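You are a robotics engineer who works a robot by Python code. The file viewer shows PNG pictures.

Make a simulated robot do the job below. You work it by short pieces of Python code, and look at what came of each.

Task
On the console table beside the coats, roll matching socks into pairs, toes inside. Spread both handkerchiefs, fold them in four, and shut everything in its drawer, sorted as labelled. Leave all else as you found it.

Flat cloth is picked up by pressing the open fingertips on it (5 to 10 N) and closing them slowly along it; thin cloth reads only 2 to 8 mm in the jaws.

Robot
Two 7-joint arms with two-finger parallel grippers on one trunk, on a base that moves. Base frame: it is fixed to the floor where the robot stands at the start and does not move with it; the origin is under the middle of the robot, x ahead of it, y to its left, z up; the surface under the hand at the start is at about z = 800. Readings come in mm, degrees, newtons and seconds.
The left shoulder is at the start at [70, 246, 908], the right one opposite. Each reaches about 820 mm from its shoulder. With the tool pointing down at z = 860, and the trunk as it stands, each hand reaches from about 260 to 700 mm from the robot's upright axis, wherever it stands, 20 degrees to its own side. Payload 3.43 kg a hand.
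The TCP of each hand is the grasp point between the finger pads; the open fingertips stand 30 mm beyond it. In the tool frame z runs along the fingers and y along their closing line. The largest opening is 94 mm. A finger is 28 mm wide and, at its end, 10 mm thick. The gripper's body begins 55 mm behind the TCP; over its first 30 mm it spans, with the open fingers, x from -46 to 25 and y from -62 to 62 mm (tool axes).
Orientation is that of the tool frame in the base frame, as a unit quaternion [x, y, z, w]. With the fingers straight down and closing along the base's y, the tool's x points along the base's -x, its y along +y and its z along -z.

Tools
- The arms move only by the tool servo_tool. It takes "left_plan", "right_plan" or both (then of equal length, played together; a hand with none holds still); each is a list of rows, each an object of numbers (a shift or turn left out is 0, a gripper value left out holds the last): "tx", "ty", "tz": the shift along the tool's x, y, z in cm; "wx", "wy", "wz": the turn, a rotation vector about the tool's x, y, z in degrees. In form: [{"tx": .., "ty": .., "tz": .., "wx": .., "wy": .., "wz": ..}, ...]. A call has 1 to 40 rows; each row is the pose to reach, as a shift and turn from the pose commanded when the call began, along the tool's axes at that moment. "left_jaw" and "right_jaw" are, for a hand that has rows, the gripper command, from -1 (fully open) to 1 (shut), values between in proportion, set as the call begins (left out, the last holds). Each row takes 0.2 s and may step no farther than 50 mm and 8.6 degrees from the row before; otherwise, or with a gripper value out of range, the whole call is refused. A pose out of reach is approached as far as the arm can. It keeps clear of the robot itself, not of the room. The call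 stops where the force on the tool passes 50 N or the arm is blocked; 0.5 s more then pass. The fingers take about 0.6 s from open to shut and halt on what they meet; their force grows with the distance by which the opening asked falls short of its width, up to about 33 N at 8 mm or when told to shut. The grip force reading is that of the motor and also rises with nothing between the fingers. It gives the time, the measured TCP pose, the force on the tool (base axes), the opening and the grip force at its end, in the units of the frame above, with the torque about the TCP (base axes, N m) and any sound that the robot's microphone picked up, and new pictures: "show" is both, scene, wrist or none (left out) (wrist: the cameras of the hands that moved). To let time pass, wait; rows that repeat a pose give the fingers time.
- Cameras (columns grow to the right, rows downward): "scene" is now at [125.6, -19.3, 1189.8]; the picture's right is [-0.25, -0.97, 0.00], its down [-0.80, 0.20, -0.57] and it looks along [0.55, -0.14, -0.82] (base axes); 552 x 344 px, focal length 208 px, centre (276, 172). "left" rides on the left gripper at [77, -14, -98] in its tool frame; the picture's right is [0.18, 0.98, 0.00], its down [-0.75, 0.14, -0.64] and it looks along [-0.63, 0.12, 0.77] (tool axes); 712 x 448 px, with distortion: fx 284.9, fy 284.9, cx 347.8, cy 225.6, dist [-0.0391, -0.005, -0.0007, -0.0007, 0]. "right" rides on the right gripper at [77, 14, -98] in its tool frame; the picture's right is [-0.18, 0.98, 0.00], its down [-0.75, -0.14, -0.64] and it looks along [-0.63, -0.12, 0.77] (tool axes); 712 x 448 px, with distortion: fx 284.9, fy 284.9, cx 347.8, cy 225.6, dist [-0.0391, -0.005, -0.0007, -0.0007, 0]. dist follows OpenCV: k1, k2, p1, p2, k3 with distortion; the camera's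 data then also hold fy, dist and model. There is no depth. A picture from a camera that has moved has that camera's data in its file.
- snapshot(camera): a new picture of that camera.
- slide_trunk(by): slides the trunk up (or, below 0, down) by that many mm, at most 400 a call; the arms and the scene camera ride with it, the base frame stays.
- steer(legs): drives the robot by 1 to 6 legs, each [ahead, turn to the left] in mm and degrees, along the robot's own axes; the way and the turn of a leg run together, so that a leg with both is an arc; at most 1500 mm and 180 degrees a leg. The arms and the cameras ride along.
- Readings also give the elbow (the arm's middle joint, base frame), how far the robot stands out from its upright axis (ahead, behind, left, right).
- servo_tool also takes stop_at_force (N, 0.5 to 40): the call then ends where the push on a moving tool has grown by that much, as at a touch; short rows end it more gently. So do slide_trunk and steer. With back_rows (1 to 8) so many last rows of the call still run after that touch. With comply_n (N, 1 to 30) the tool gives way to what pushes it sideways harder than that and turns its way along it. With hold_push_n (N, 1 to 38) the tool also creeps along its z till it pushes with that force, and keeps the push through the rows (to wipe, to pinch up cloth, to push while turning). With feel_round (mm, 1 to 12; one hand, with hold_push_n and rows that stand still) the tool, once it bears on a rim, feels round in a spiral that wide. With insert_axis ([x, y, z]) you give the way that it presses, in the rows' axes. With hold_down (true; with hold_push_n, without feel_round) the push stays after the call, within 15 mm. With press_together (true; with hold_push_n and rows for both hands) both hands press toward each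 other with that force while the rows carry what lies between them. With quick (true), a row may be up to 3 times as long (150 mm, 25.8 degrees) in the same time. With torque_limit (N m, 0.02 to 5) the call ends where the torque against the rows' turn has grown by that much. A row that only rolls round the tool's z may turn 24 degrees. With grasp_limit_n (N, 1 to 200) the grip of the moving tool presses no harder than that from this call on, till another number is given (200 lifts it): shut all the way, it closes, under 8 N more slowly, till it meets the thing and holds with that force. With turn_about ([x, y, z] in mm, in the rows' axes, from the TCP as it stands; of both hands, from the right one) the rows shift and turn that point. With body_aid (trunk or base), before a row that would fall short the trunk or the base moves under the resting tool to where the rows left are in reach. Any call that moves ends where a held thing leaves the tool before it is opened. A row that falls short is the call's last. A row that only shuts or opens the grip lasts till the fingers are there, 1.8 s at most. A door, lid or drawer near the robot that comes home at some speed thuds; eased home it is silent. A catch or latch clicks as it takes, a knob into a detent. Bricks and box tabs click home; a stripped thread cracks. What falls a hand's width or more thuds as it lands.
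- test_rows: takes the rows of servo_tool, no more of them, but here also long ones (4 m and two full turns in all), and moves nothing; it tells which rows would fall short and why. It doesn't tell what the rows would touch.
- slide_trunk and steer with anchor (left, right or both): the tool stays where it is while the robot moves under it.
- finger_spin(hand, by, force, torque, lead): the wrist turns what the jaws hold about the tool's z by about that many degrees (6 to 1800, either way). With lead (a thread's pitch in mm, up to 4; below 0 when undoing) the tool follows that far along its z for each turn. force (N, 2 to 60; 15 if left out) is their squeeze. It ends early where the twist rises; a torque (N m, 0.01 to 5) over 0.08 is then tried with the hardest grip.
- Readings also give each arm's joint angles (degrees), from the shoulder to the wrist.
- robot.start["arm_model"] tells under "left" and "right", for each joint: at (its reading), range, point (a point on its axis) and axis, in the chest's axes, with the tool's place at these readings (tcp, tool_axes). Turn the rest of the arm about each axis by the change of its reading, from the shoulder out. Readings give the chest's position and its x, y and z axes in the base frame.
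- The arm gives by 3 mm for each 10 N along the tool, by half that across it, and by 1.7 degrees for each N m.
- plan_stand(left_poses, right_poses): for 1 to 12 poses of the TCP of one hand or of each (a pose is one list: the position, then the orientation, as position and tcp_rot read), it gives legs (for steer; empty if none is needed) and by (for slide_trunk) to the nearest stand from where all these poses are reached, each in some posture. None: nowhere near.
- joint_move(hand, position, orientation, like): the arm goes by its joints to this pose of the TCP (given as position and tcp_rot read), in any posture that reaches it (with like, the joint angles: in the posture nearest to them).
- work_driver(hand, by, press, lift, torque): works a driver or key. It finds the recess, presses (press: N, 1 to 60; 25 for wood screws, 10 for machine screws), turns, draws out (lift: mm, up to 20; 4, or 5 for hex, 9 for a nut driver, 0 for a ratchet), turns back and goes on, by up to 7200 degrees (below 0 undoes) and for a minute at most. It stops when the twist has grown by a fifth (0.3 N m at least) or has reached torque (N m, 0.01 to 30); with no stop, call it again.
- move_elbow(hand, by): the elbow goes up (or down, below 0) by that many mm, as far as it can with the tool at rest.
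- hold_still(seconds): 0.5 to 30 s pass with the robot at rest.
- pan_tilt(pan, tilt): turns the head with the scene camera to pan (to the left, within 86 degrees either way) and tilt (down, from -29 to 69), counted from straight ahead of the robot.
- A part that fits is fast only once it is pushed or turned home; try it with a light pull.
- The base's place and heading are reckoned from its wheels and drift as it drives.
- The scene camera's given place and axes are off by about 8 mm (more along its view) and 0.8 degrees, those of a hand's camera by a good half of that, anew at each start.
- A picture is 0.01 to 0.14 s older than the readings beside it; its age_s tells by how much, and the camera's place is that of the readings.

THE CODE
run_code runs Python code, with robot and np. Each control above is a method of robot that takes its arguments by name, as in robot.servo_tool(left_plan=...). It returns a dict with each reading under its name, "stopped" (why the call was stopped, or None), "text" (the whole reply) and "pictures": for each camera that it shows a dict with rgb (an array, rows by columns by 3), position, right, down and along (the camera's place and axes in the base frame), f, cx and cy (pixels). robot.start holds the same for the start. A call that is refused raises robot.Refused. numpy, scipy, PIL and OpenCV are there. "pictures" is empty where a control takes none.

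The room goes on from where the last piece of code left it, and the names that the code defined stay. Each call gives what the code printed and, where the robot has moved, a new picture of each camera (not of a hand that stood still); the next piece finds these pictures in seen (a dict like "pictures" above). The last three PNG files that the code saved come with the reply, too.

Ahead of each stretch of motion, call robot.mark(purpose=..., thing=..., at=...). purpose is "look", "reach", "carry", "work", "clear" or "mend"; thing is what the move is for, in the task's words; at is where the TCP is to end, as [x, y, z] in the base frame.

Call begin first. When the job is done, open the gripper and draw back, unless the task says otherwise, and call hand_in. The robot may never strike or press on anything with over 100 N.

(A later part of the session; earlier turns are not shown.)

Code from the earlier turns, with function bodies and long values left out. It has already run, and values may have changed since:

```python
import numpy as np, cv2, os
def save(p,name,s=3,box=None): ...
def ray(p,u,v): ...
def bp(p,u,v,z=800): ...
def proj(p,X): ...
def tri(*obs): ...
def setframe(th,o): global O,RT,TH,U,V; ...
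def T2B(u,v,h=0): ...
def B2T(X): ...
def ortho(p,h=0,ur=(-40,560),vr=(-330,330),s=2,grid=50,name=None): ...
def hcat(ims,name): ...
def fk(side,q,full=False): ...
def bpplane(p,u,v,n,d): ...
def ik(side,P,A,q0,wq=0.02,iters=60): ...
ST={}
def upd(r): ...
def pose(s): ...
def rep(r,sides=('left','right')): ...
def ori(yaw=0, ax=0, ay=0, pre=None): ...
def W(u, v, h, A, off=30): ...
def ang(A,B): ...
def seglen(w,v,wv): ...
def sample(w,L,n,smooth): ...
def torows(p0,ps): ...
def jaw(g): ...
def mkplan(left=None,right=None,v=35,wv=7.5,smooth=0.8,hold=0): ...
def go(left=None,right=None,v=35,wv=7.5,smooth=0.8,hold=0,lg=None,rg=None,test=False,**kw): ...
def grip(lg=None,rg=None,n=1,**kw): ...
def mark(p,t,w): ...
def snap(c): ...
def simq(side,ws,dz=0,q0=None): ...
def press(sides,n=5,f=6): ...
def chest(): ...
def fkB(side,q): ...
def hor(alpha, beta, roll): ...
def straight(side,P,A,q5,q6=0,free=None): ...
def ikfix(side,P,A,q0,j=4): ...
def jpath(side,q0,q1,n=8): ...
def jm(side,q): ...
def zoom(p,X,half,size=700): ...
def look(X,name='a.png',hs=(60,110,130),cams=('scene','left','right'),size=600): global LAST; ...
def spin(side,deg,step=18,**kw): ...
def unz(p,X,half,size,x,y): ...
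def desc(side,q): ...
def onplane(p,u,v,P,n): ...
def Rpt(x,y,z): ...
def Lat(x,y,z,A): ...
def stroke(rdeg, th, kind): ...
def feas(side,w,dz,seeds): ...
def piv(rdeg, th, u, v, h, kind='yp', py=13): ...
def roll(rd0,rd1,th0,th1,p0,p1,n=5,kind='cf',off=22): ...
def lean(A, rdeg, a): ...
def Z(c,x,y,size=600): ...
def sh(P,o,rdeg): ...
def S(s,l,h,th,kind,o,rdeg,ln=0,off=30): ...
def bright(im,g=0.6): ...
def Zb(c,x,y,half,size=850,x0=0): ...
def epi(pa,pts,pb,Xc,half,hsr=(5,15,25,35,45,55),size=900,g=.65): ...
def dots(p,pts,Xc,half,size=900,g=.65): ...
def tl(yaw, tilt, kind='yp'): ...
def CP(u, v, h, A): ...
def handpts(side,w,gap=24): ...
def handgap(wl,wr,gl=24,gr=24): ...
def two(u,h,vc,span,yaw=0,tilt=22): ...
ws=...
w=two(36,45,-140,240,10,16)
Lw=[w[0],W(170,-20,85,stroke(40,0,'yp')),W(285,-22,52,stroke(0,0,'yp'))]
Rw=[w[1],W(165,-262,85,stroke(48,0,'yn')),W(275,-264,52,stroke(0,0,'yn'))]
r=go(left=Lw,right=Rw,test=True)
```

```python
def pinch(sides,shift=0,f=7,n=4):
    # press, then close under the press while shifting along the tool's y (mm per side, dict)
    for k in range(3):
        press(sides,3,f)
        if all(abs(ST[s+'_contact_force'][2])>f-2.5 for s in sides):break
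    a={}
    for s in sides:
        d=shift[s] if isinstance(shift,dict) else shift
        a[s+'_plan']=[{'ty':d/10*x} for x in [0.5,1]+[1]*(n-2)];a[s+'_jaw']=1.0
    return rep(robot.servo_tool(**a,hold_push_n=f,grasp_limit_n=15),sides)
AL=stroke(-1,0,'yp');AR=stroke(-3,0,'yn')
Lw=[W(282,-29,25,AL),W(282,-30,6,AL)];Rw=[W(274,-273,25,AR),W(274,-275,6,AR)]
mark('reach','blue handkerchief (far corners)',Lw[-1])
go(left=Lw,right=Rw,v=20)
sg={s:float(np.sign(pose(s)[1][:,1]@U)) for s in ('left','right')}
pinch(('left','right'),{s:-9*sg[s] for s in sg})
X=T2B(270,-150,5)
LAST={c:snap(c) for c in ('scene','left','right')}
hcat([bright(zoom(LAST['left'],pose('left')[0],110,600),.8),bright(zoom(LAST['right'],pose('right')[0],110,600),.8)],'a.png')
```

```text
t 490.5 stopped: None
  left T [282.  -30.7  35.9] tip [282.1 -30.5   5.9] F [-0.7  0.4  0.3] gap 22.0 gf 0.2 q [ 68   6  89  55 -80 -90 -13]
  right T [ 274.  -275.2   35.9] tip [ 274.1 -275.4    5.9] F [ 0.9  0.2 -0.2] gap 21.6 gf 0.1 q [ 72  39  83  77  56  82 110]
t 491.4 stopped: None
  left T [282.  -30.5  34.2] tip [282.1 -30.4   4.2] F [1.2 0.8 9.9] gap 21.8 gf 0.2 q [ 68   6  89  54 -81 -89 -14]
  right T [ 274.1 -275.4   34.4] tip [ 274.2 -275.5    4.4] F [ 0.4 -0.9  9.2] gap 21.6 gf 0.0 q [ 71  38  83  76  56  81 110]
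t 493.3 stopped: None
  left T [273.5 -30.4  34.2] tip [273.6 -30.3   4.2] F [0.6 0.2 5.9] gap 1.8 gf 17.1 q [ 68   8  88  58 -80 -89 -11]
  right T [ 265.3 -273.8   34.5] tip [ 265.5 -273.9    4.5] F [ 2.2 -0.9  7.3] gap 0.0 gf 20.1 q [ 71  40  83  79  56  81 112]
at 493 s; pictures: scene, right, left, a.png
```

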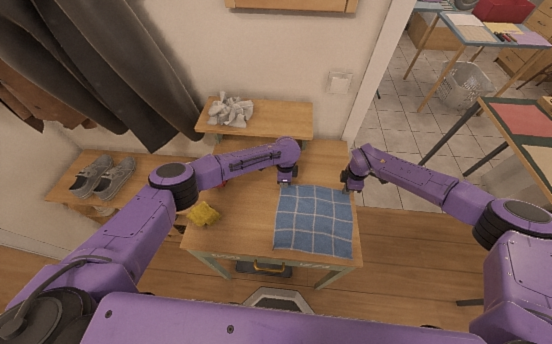

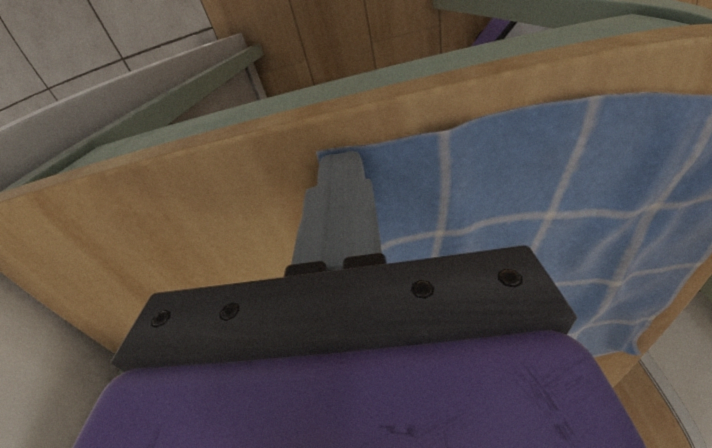

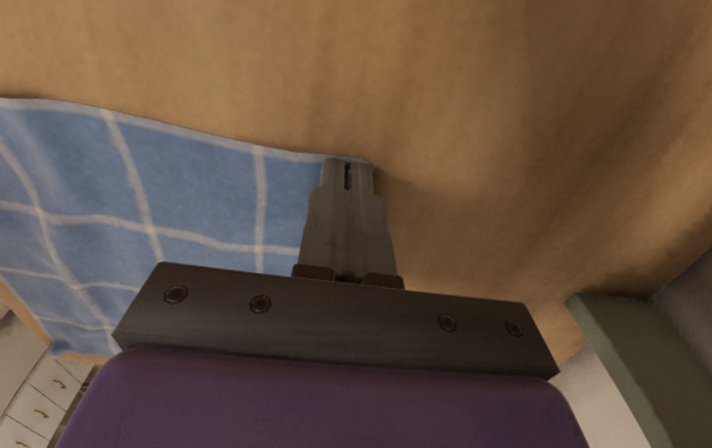

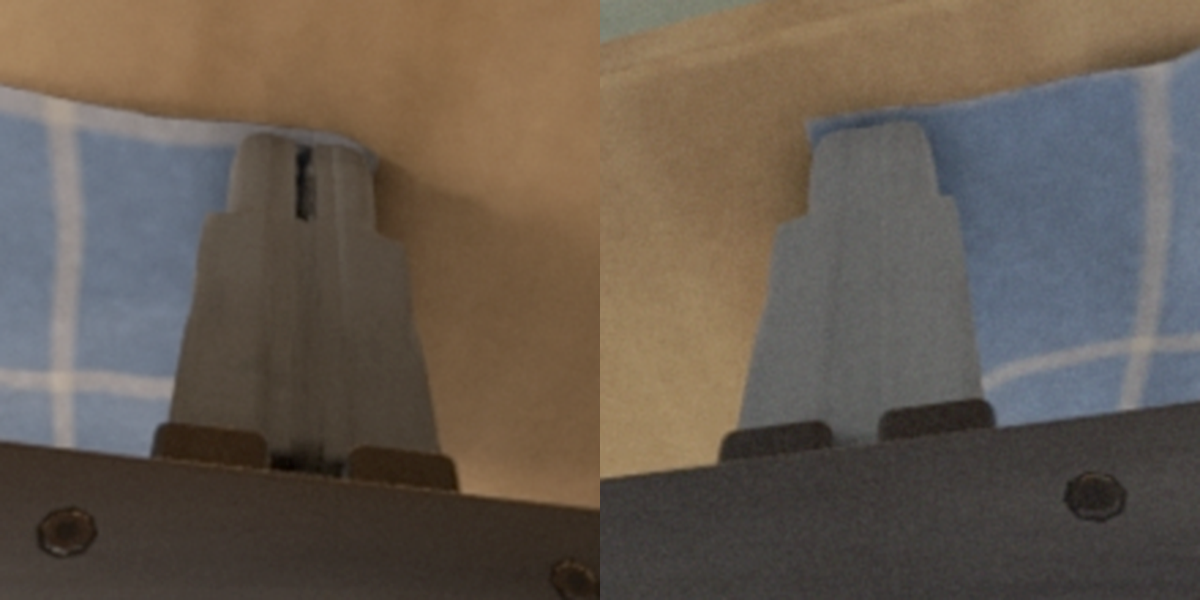

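```python
mark('mend','blue handkerchief (far right corner)',W(264,-275,5,AR))
go(right=[W(265,-274,12,AR)],v=10)
go(right=[W(264,-275,11,AR),W(264,-275,5.5,AR)],v=5,rg=38)
LAST={c:snap(c) for c in ('right',)};im0=bright(zoom(LAST['right'],pose('right')[0],110,600),.8)
pinch(('right',),{'right':-6*sg['right']},f=8)
LAST={c:snap(c) for c in ('scene','left','right')}
hcat([im0,bright(zoom(LAST['right'],pose('right')[0],110,600),.8)],'a.png')
```

```text
t 494.3 stopped: None
  right T [ 264.2 -274.5   38.4] tip [ 264.  -274.6    8.4] F [ 0.6  0.2 -0.2] gap 0.0 gf 19.5 q [ 72  40  83  79  56  82 111]
    right off by 3.7 mm 0.4 deg
t 496.3 stopped: None
  right T [ 264.6 -275.4   35.4] tip [ 264.5 -275.6    5.4] F [ 0.5 -0.2  0. ] gap 38.0 gf 0.0 q [ 72  40  83  79  56  82 111]
t 497.4 stopped: None
  right T [ 264.7 -275.3   34.4] tip [ 264.7 -275.2    4.4] F [-0.3 -1.2 10.5] gap 38.0 gf 0.0 q [ 71  40  83  78  56  81 111]
t 498.9 stopped: None
  right T [ 259.3 -274.3   34.4] tip [ 259.3 -274.3    4.4] F [0.3 0.  7.6] gap 11.0 gf 1.5 q [ 71  41  83  80  56  81 112]
at 499 s; pictures: scene, right, a.png
```

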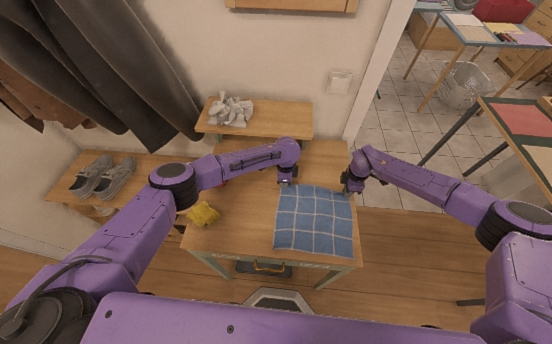

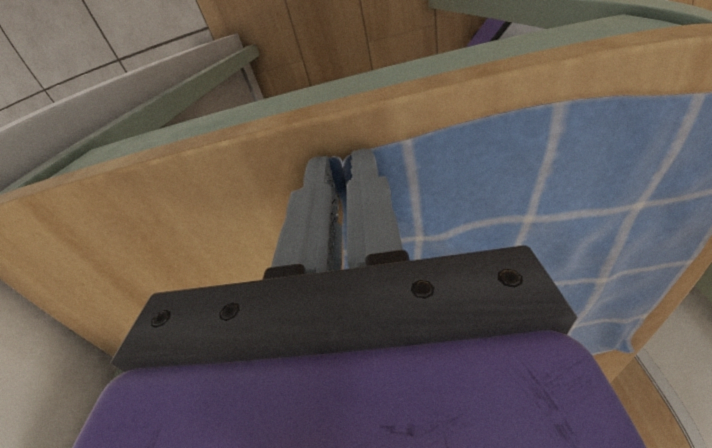

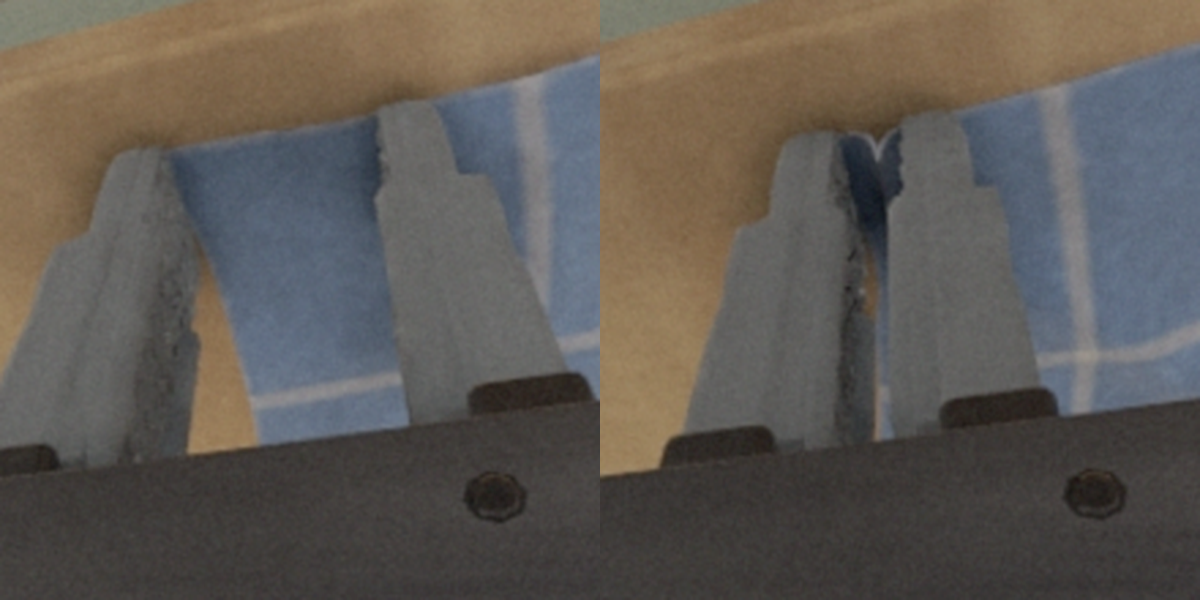

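```python
Lw=[W(268,-30,26,stroke(-1,-6,'yp'))];Rw=[W(256,-274,26,stroke(-3,-6,'yn'))]
r=robot.hold_still(seconds=0.5);rep(r)
if ST['right_finger_gap']>5: grip(rg=0,n=3)
mark('work','blue handkerchief (first fold)',Lw[-1])
go(left=Lw,right=Rw,v=15)
LAST={c:snap(c) for c in ('scene','left','right')}
hcat([bright(zoom(LAST['left'],pose('left')[0],110,600),.8),bright(zoom(LAST['right'],pose('right')[0],110,600),.8),zoom(LAST['scene'],T2B(170,-150,10),60,600)],'a.png')
```

```text
t 499.4 stopped: None
  left T [273.3 -30.4  34.3] tip [273.5 -30.3   4.3] F [0.6 0.  5.4] gap 1.8 gf 17.3 q [ 68   8  88  58 -81 -89 -11]
  right T [ 258.9 -274.4   34.5] tip [ 258.9 -274.3    4.5] F [-0.2  1.1  7.8] gap 2.2 gf 15.7 q [ 71  41  83  80  56  81 112]
t 501.2 stopped: None
  left T [264.8 -30.   52.6] tip [267.8 -30.1  22.8] F [0.3 0.3 0. ] gap 1.8 gf 17.4 q [ 70  13  86  71 -86 -86  -4]
  right T [ 252.6 -274.6   51.5] tip [ 255.7 -274.6   21.7] F [-0.2  0.2 -0.9] gap 2.2 gf 16.4 q [ 72  46  83  90  50  78 119]
    left off by 3.2 mm 0.2 deg
    right off by 4.4 mm 0.3 deg
at 501 s; pictures: scene, right, left, a.png
```

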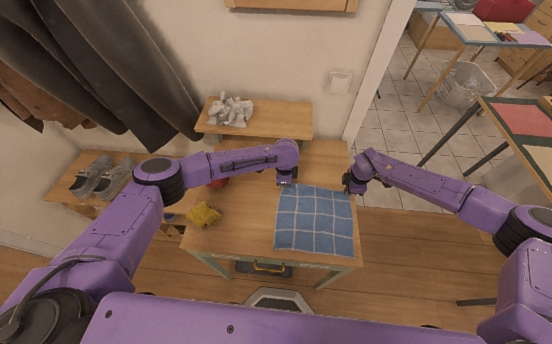

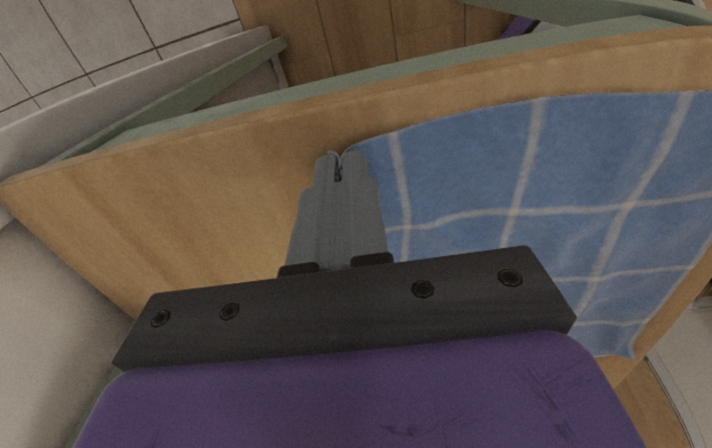

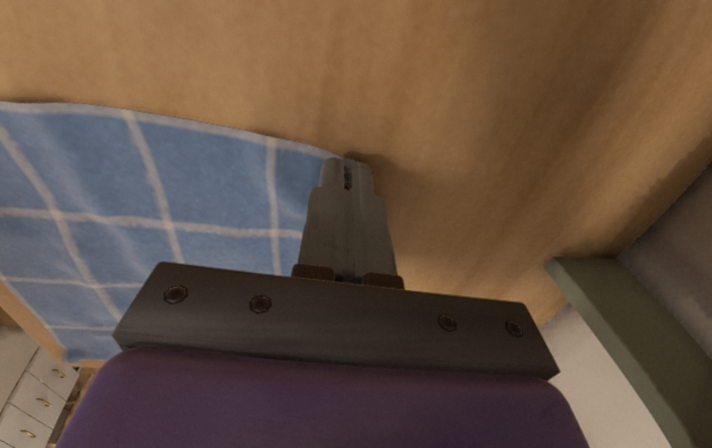

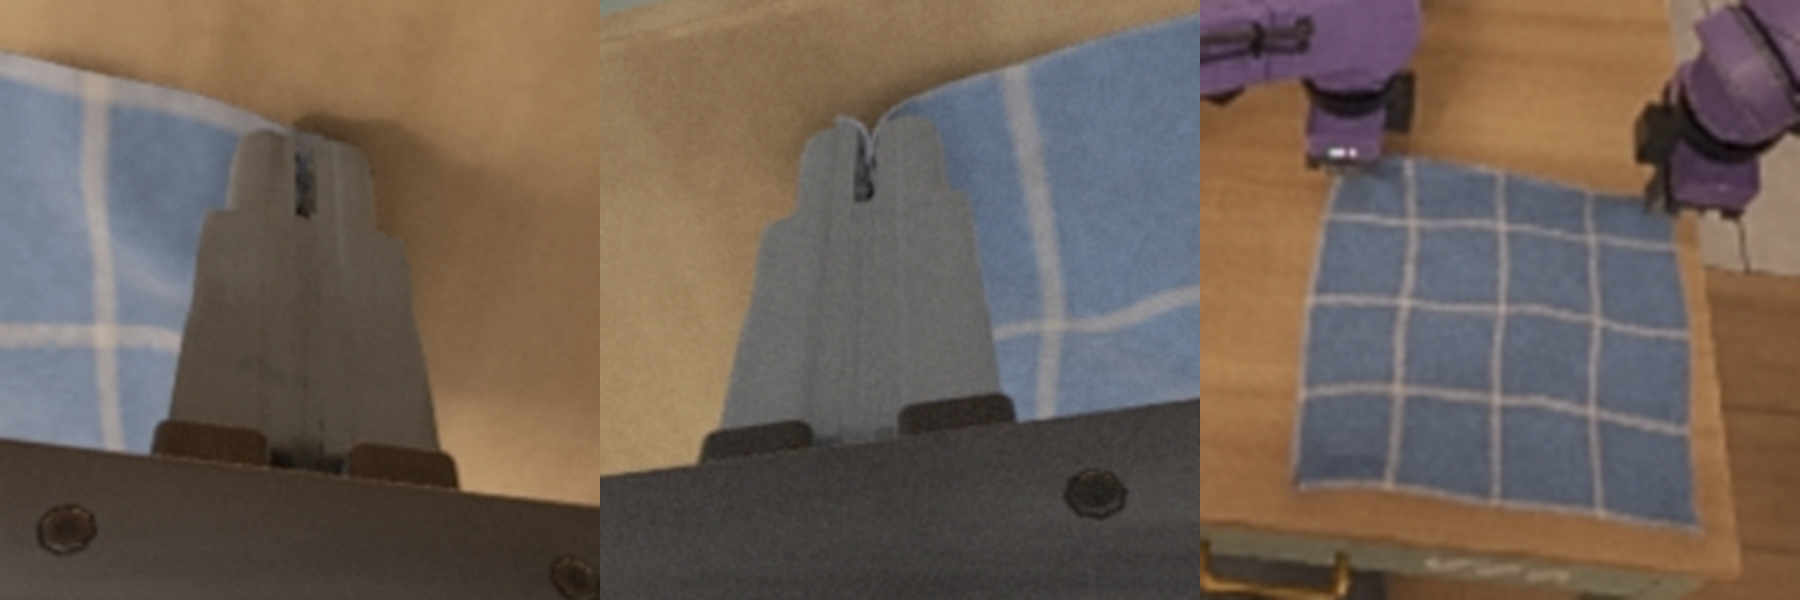

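```python
def arc(side,p0,p1,hmax,th0,th1,hd0,hd1,kind,n=6,hend=14):
    out=[]
    for t in np.arange(1,n+1)/n:
        a=np.pi*(0.12+0.88*t);x=(np.cos(np.pi*0.12)-np.cos(a))/(np.cos(np.pi*0.12)+1)
        h=hend+(hmax-hend)*np.sin(a)
        out.append(W(p0[0]+(p1[0]-p0[0])*x,p0[1]+(p1[1]-p0[1])*x,h,stroke(hd0+(hd1-hd0)*x,th0+(th1-th0)*x,kind)))
    return out
Lw=arc('left',(268,-30),(54,-29),88,-6,-38,-1,-1,'yp',hend=17)
Rw=arc('right',(256,-274),(58,-266),84,-6,-36,-3,0,'yn',hend=17)
r=go(left=Lw,right=Rw,test=True)
if 'every row' in r['text']:
    mark('work','blue handkerchief (first fold)',Lw[-1])
    go(left=Lw,right=Rw,v=24,wv=6)
    LAST={c:snap(c) for c in ('scene','left','right')}
    ims=[ortho(LAST[c],h=5,ur=(-10,220),vr=(-320,30),s=1.7,grid=50)[0] for c in ('scene','left','right')]
    hcat(ims,'b.png')
```

```text
10 rows: every row is in reach
t 504.6 stopped: None
  left T [ 35.4 -27.9  40.5] tip [ 53.9 -28.1  16.8] F [ 0.4 -0.9  0.6] gap 1.8 gf 17.1 q [  65   18   60  122 -128 -114   67]
  right T [  39.6 -266.1   41.5] tip [  57.2 -266.2   17.2] F [ 0.9 -0.   1.5] gap 2.2 gf 16.3 q [ 57  71  63 139 -27  79 167]
at 505 s; pictures: scene, right, left, b.png
```

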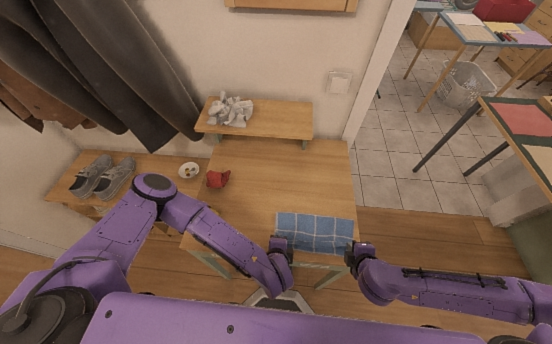

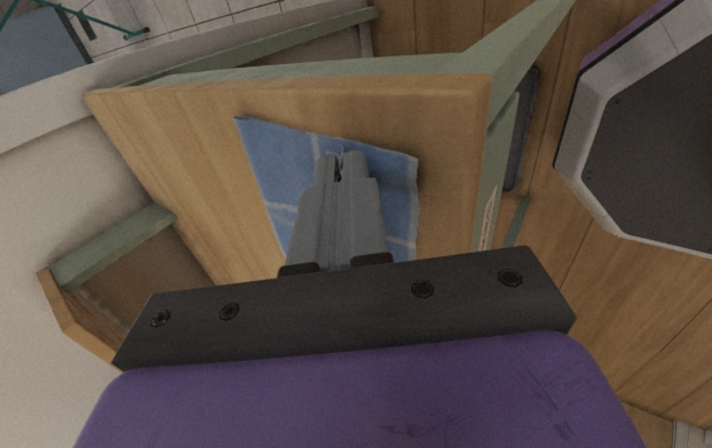

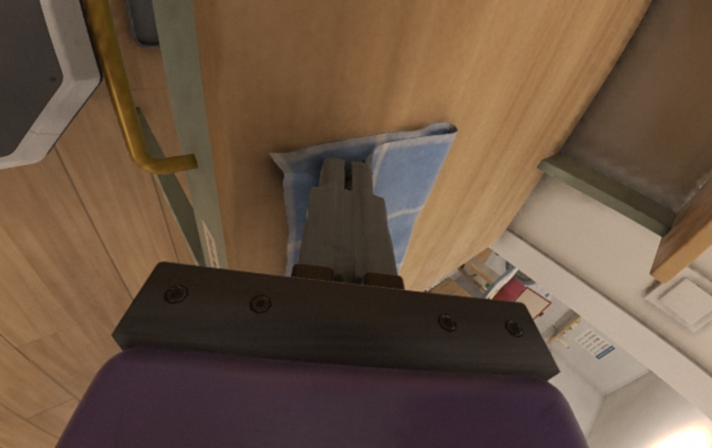

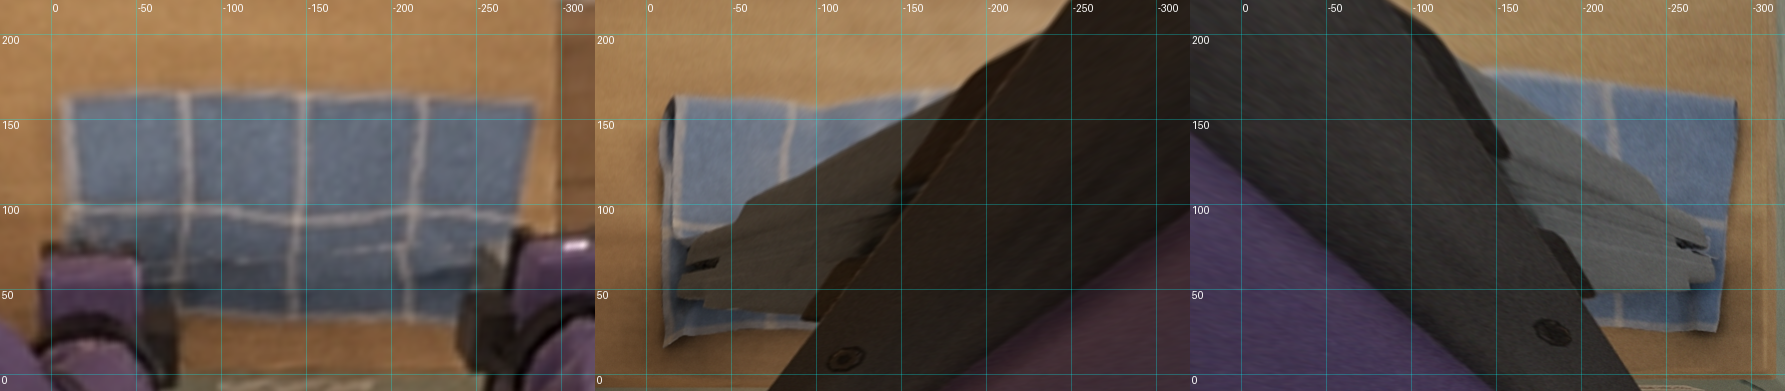

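```python
hcat([bright(zoom(LAST['left'],T2B(60,-40,15),90,600),.7),bright(zoom(LAST['right'],T2B(60,-260,15),90,600),.7),zoom(LAST['scene'],T2B(90,-150,10),42,600)],'a.png')
```

```text
at 505 s; pictures: a.png
```

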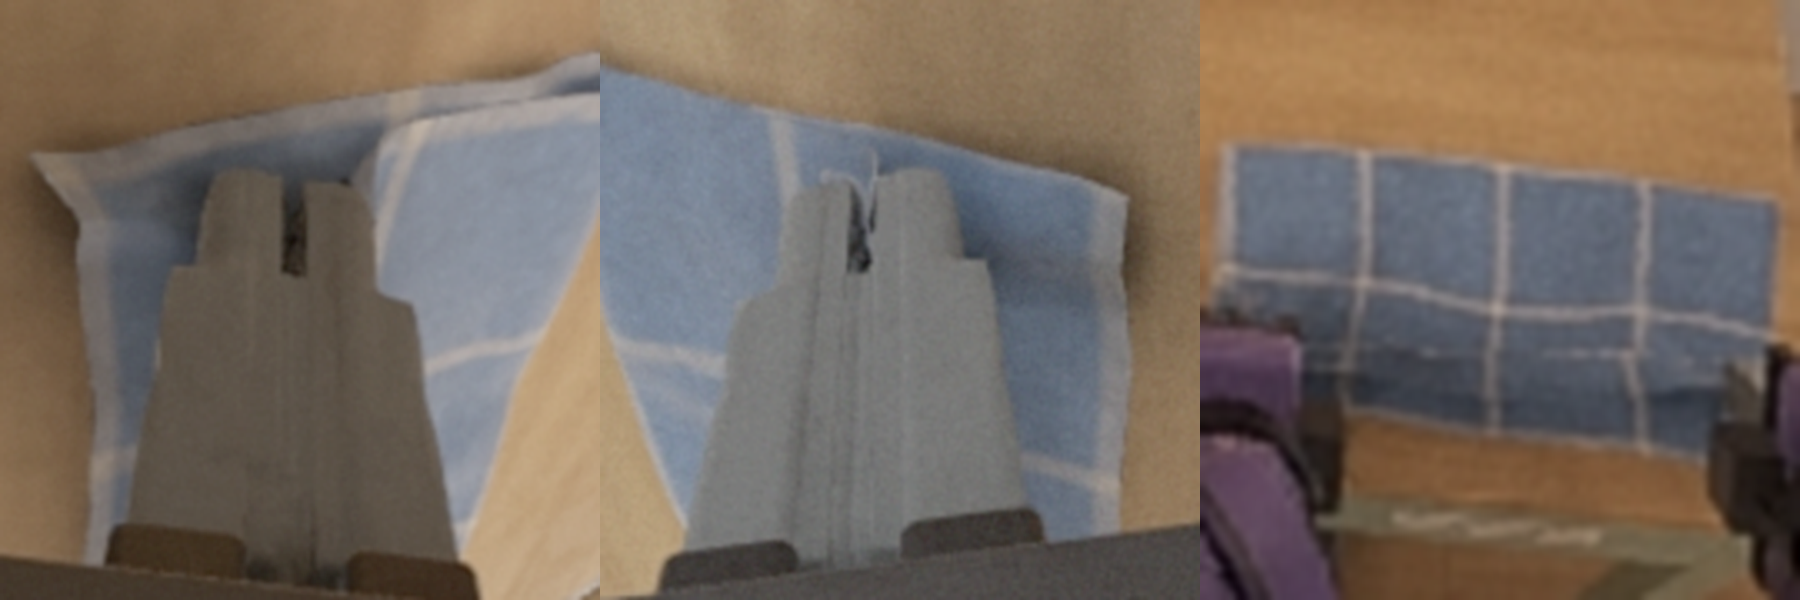

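```python
Lw=[W(48,-28,20,stroke(-1,-36,'yp')),W(30,-28,24,stroke(-1,-28,'yp')),W(14,-28,40,stroke(-1,-18,'yp'))]
Rw=[W(52,-266,20,stroke(0,-34,'yn')),W(32,-266,24,stroke(0,-24,'yn')),W(14,-266,40,stroke(0,-12,'yn'))]
r=go(left=Lw,right=Rw,test=True)
if 'every row' in r['text']:
    mark('clear','blue handkerchief (hem)',Lw[-1])
    grip(lg=14,rg=14)
    go(left=Lw,right=Rw,v=14,wv=6)
    LAST={c:snap(c) for c in ('scene','left','right')}
    ims=[ortho(LAST[c],h=5,ur=(-10,220),vr=(-320,30),s=1.7,grid=50)[0] for c in ('scene','left','right')]
    hcat(ims,'b.png')
```

```text
5 rows: every row is in reach
t 505.5 stopped: None
  left T [ 35.7 -27.9  40.4] tip [ 54.1 -28.1  16.7] F [ 0.7 -0.9  0.4] gap 13.9 gf 0.1 q [  65   18   60  122 -128 -114   67]
  right T [  39.8 -266.2   41.3] tip [  57.3 -266.3   17. ] F [ 1.1 -0.3  1.3] gap 14.0 gf 0.0 q [ 57  71  63 139 -27  79 167]
t 507.6 stopped: None
  left T [  4.3 -27.7  68.3] tip [ 13.7 -28.1  39.8] F [-0.3 -0.5 -0.2] gap 13.9 gf 0.1 q [  68   23   69  128 -108 -106   56]
  right T [   8.5 -265.8   68.9] tip [  14.8 -265.9   39.6] F [ 0.6 -0.5  0.9] gap 14.0 gf 0.0 q [ 67  74  68 144  13  82 148]
at 508 s; pictures: scene, right, left, b.png
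```

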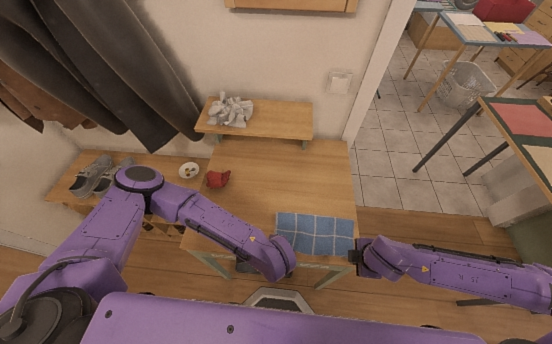

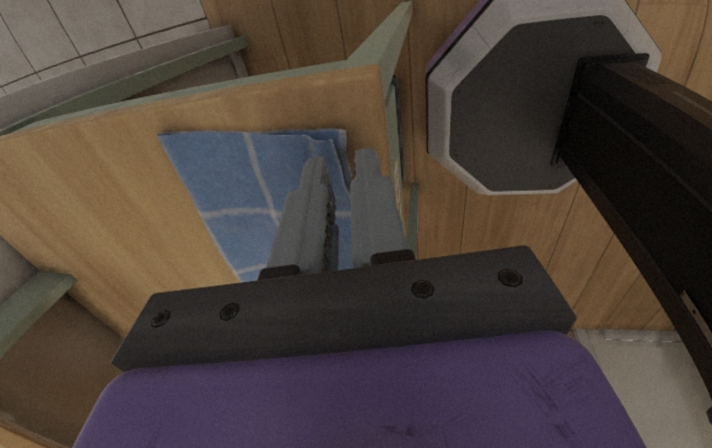

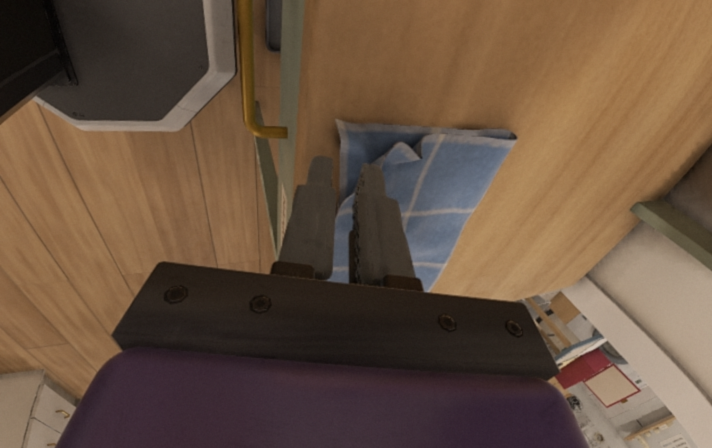

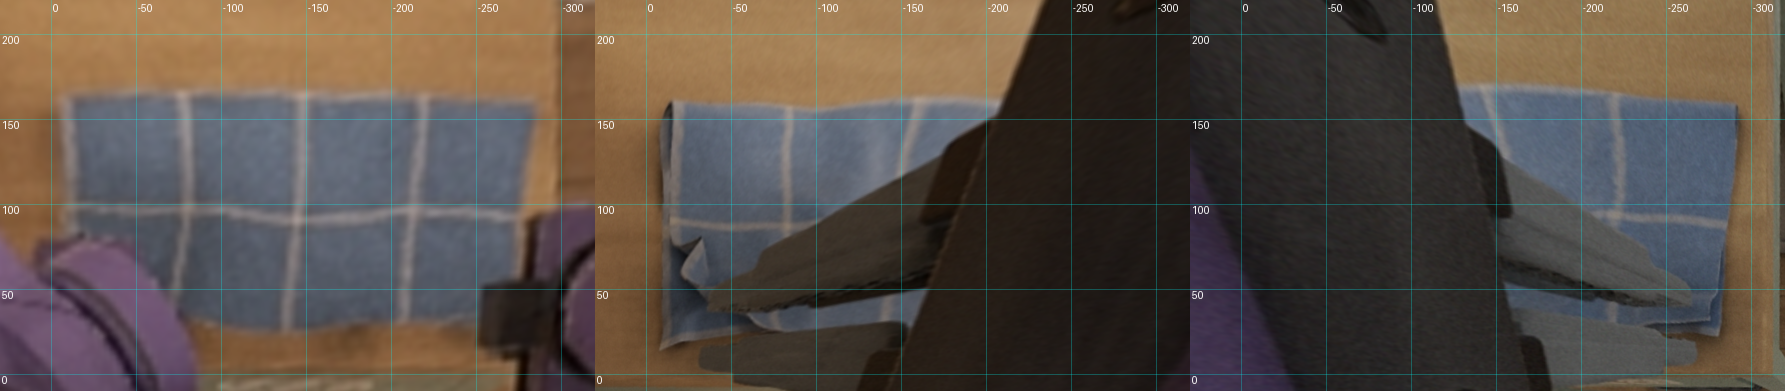

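```python
hcat([bright(zoom(LAST['left'],T2B(60,-35,8),70,900),.7),bright(zoom(LAST['right'],T2B(50,-260,8),70,900),.7)],'a.png')
```

```text
at 508 s; pictures: a.png
```

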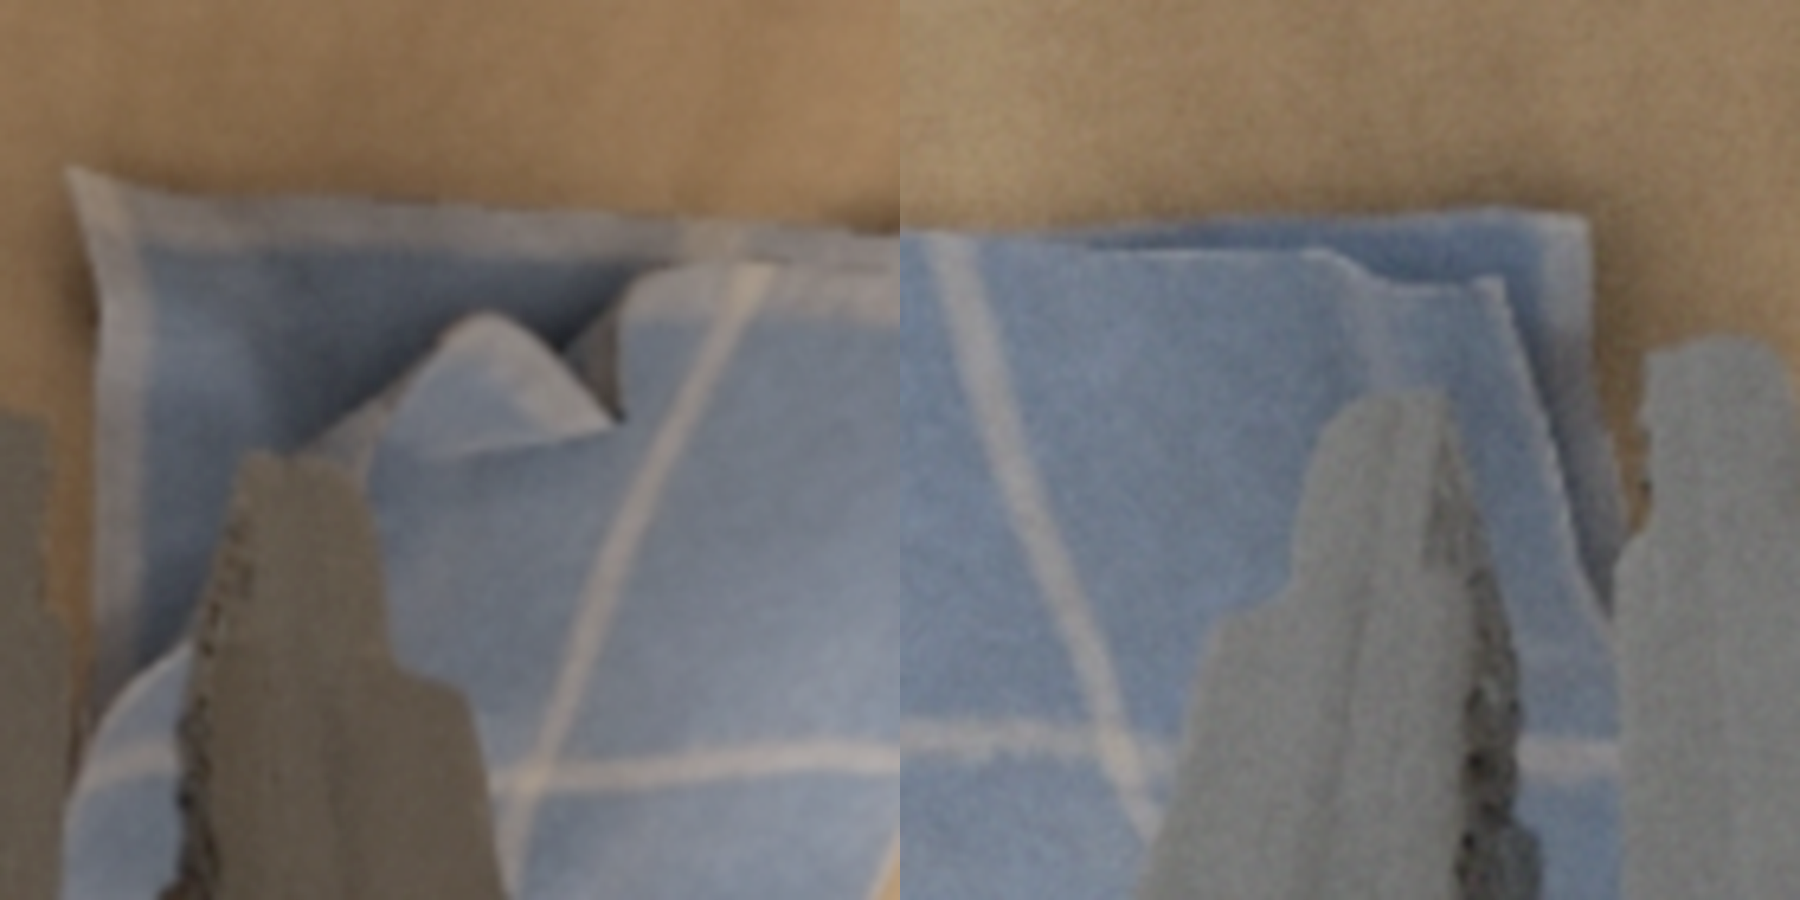

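```python
p0=LAST['left'];X0=T2B(60,-35,8)
Lw=[W(52,-26,42,stroke(-35,0,'yp'))]
mark('mend','blue handkerchief (pleated corner)',Lw[-1])
go(left=Lw,v=25,wv=8,lg=30)
p1=snap('left')
hcat([bright(zoom(p0,X0,70,900),.7),bright(zoom(p1,X0,70,900),.7)],'a.png')
```

```text
t 509.5 stopped: None
  left T [ 52.3 -26.1  71.9] tip [ 52.3 -25.9  41.9] F [-0.1 -0.3  0.3] gap 29.9 gf 0.0 q [ 73  26  76 115 -86 -94  -2]
at 509 s; pictures: scene, left, a.png
```

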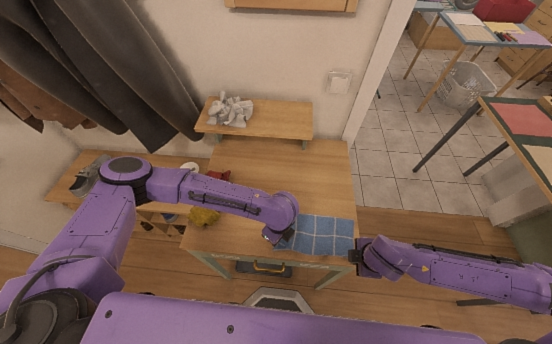

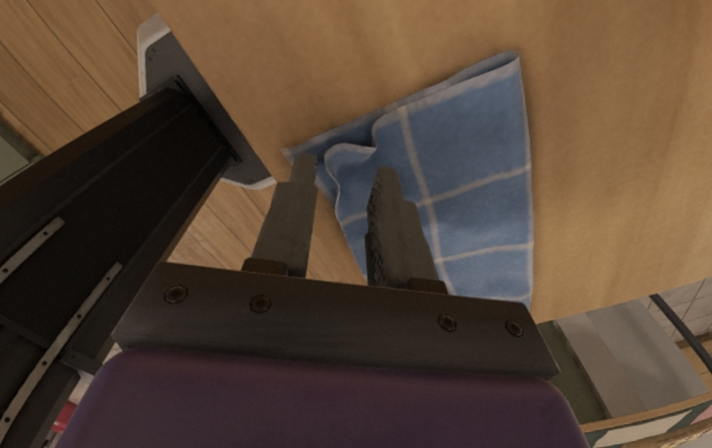

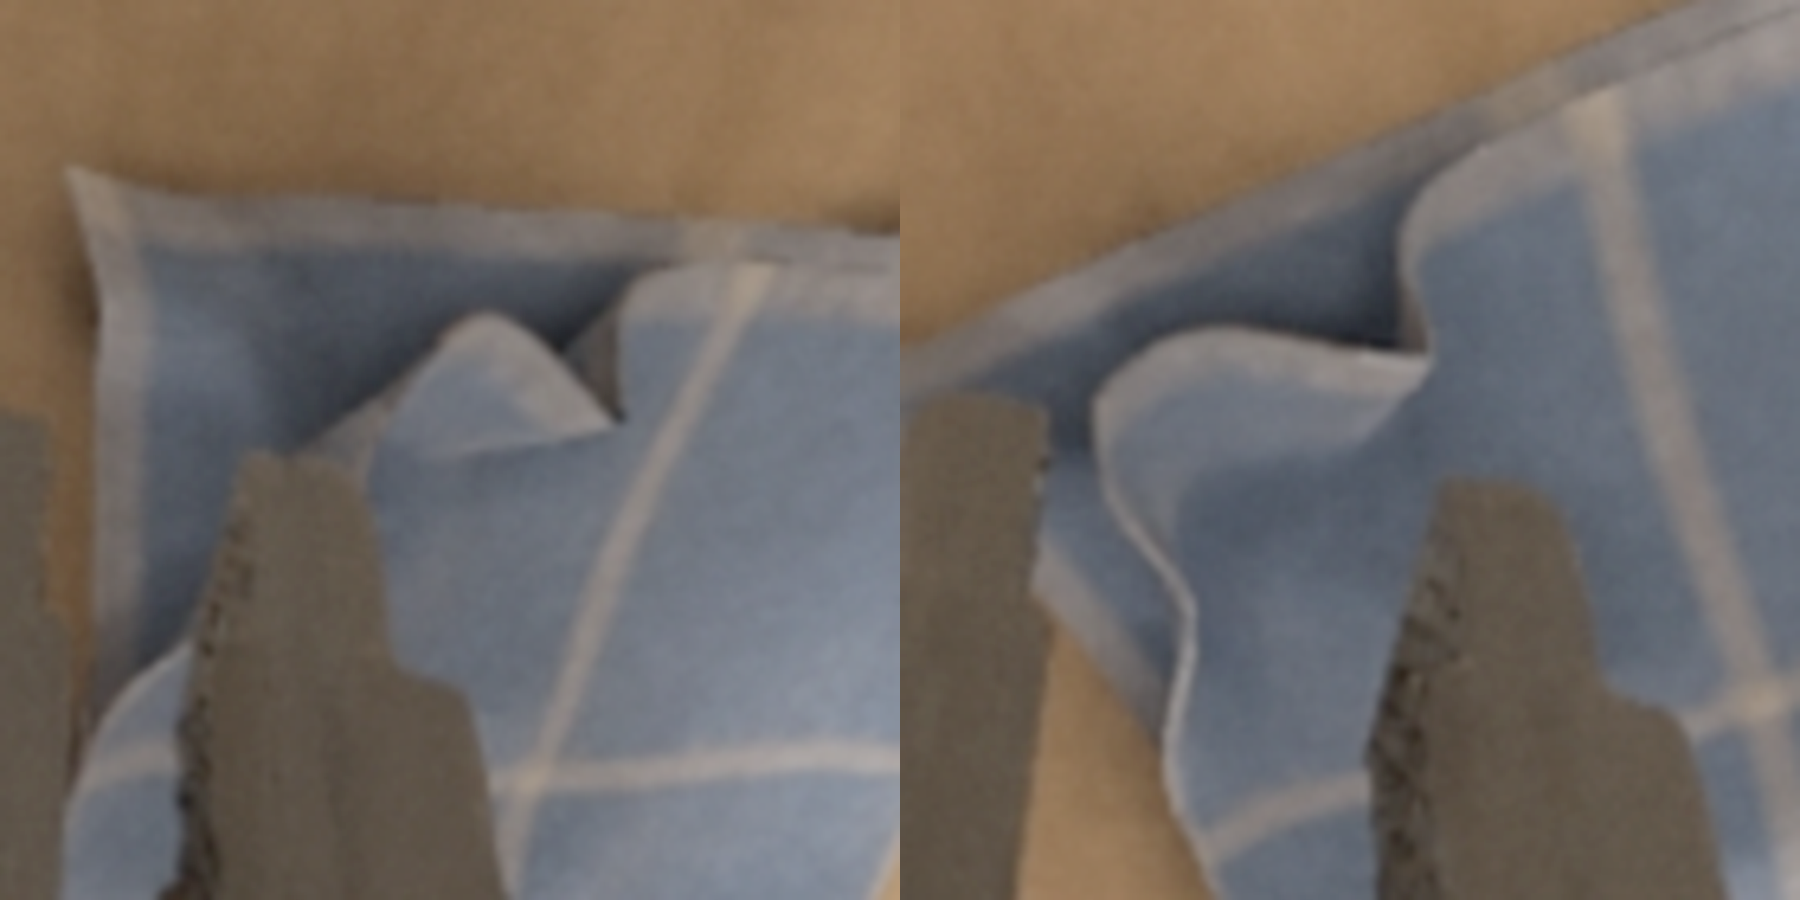

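```python
for nm,a,b in (('bend',(618,422),(530,360)),('tip',(490,313),(255,345)),('fold start',(635,278),(525,195)),('hem',(375,465),(290,600))):
    P,e=tri((p0,*unz(p0,X0,70,900,*a)),(p1,*unz(p1,X0,70,900,*b)));print(nm,B2T(P),np.round(e,1))
P,e=tri((p0,*unz(p0,X0,70,900,68,168)),(p1,283,150));print('lower corner',B2T(P),e)
```

```text
bend [ 71.1 -25.3  17.2] [0.5 0.5]
tip [ 50.4 -12.6  20.9] [0.4 0.4]
fold start [ 75.3 -15.2   6.5] [0.3 0.3]
hem [ 43.3 -31.7  22.2] [3.5 3.5]
lower corner [15.7 -9.1  1.6] [0.14114495926422355, 0.14114495926417908]
at 509 s; pictures: none, as the robot has not moved
```

```python
A=stroke(-20,0,'yp');f=np.array([np.cos(np.radians(-20)),np.sin(np.radians(-20))])
def FF(p,h,g=44):q=np.array(p)-f*g/2;return W(q[0],q[1],h,A)
Lw=[FF((84,-34),26),FF((84,-33),10),FF((60,-24),8.3),FF((30,-13),8.3),FF((18,-6),20),W(20,30,55,stroke(-15,0,'yp'))]
mark('mend','blue handkerchief (wipe corner flat)',Lw[3])
go(left=Lw,v=12,wv=6,lg=44,smooth=0.4)
LAST={c:snap(c) for c in ('scene','left')}
ims=[ortho(LAST[c],h=5,ur=(-10,220),vr=(-320,30),s=2.4,grid=50)[0] for c in ('scene','left')]
hcat(ims,'b.png')
```

```text
t 513.0 stopped: None
  left T [19.7 30.  84.5] tip [19.8 29.8 54.5] F [-0.2 -0.2 -0.3] gap 43.7 gf 0.1 q [ 73  38  74 129 -90 -93  18]
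at 513 s; pictures: scene, left, b.png
```

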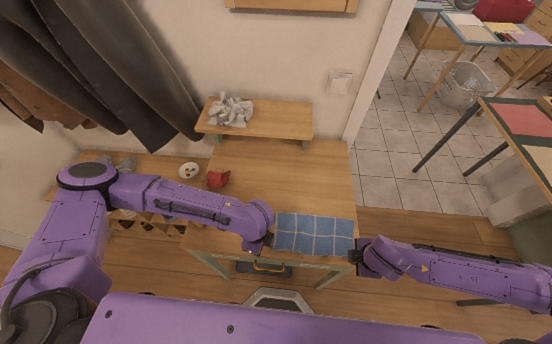

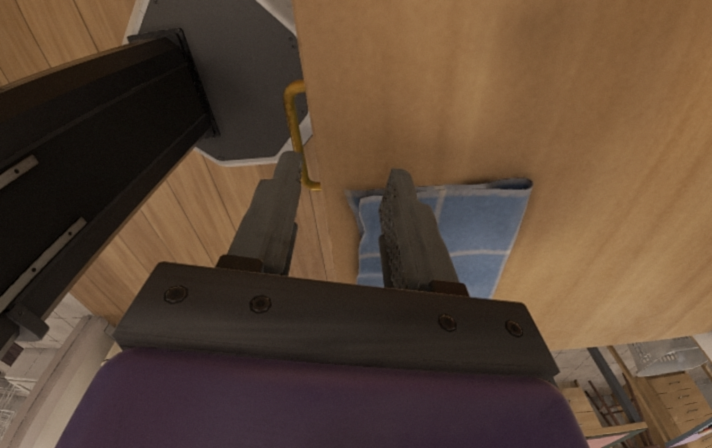

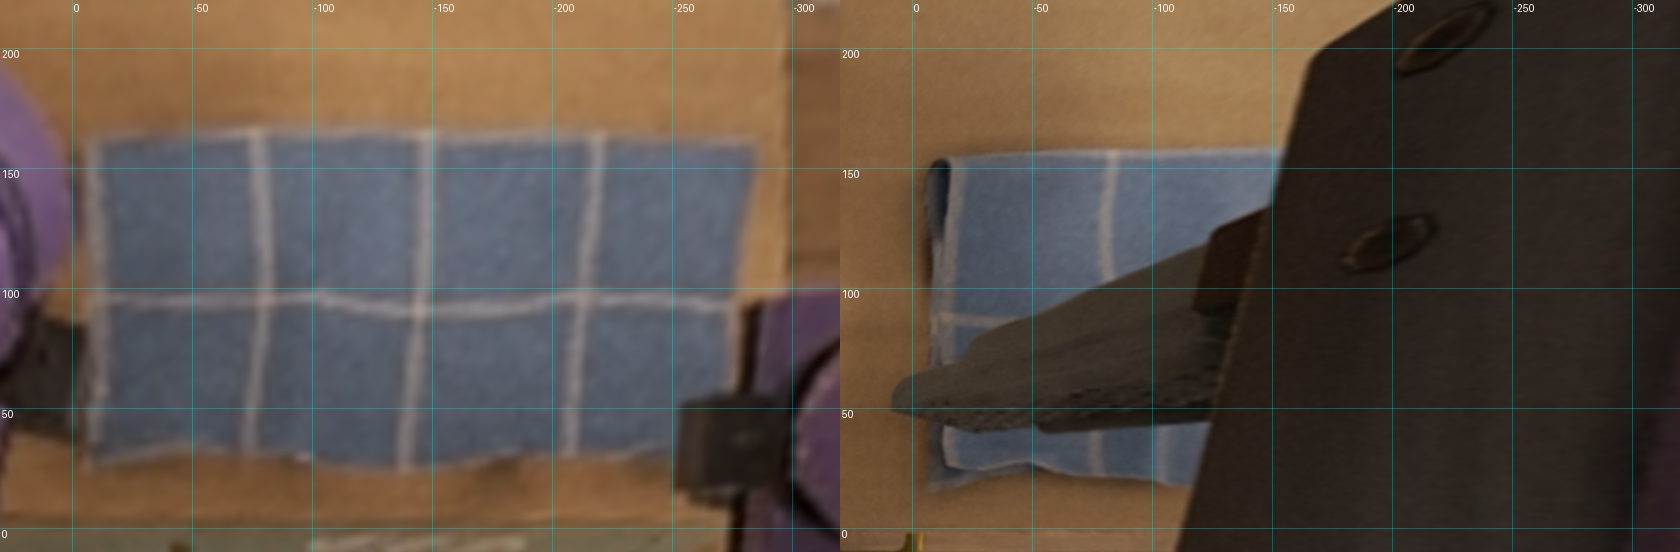

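```python
AR=stroke(90,0,'yn')
Lw=[W(80,120,130,stroke(10,0,'yp')),W(190,190,250,stroke(45,0,'yp')),W(290,215,300,tl(-8,12,'yp'))]
Rw=[W(50,-220,70,stroke(20,-5,'yn')),W(85,-90,65,stroke(70,0,'yn')),W(90,-37,30,AR)]
r=go(left=Lw,right=Rw,test=True)
if 'every row' in r['text']:
    mark('reach','blue handkerchief (left end)',W(90,-37,7,AR))
    go(left=Lw,right=Rw,v=36,wv=8,lg=36,rg=40)
    LAST={c:snap(c) for c in ('scene','left','right')}
    ims=[ortho(LAST[c],h=6,ur=(-10,220),vr=(-320,30),s=2.4,grid=50)[0] for c in ('right',)]
    hcat(ims,'b.png')
```

```text
18 rows: every row is in reach
t 516.9 stopped: None
  left T [284.8 216.3 329.2] tip [290.8 215.7 299.8] F [ 0.1 -0.3 -0.6] gap 35.6 gf 0.1 q [ 107   54   82   96  -55 -102   66]
  right T [ 89.3 -37.3  60.7] tip [ 89.4 -37.5  30.7] F [ 0.2  0.4 -0.2] gap 40.1 gf 0.0 q [ 80  17  70 104  50  84  67]
at 517 s; pictures: scene, right, left, b.png
```

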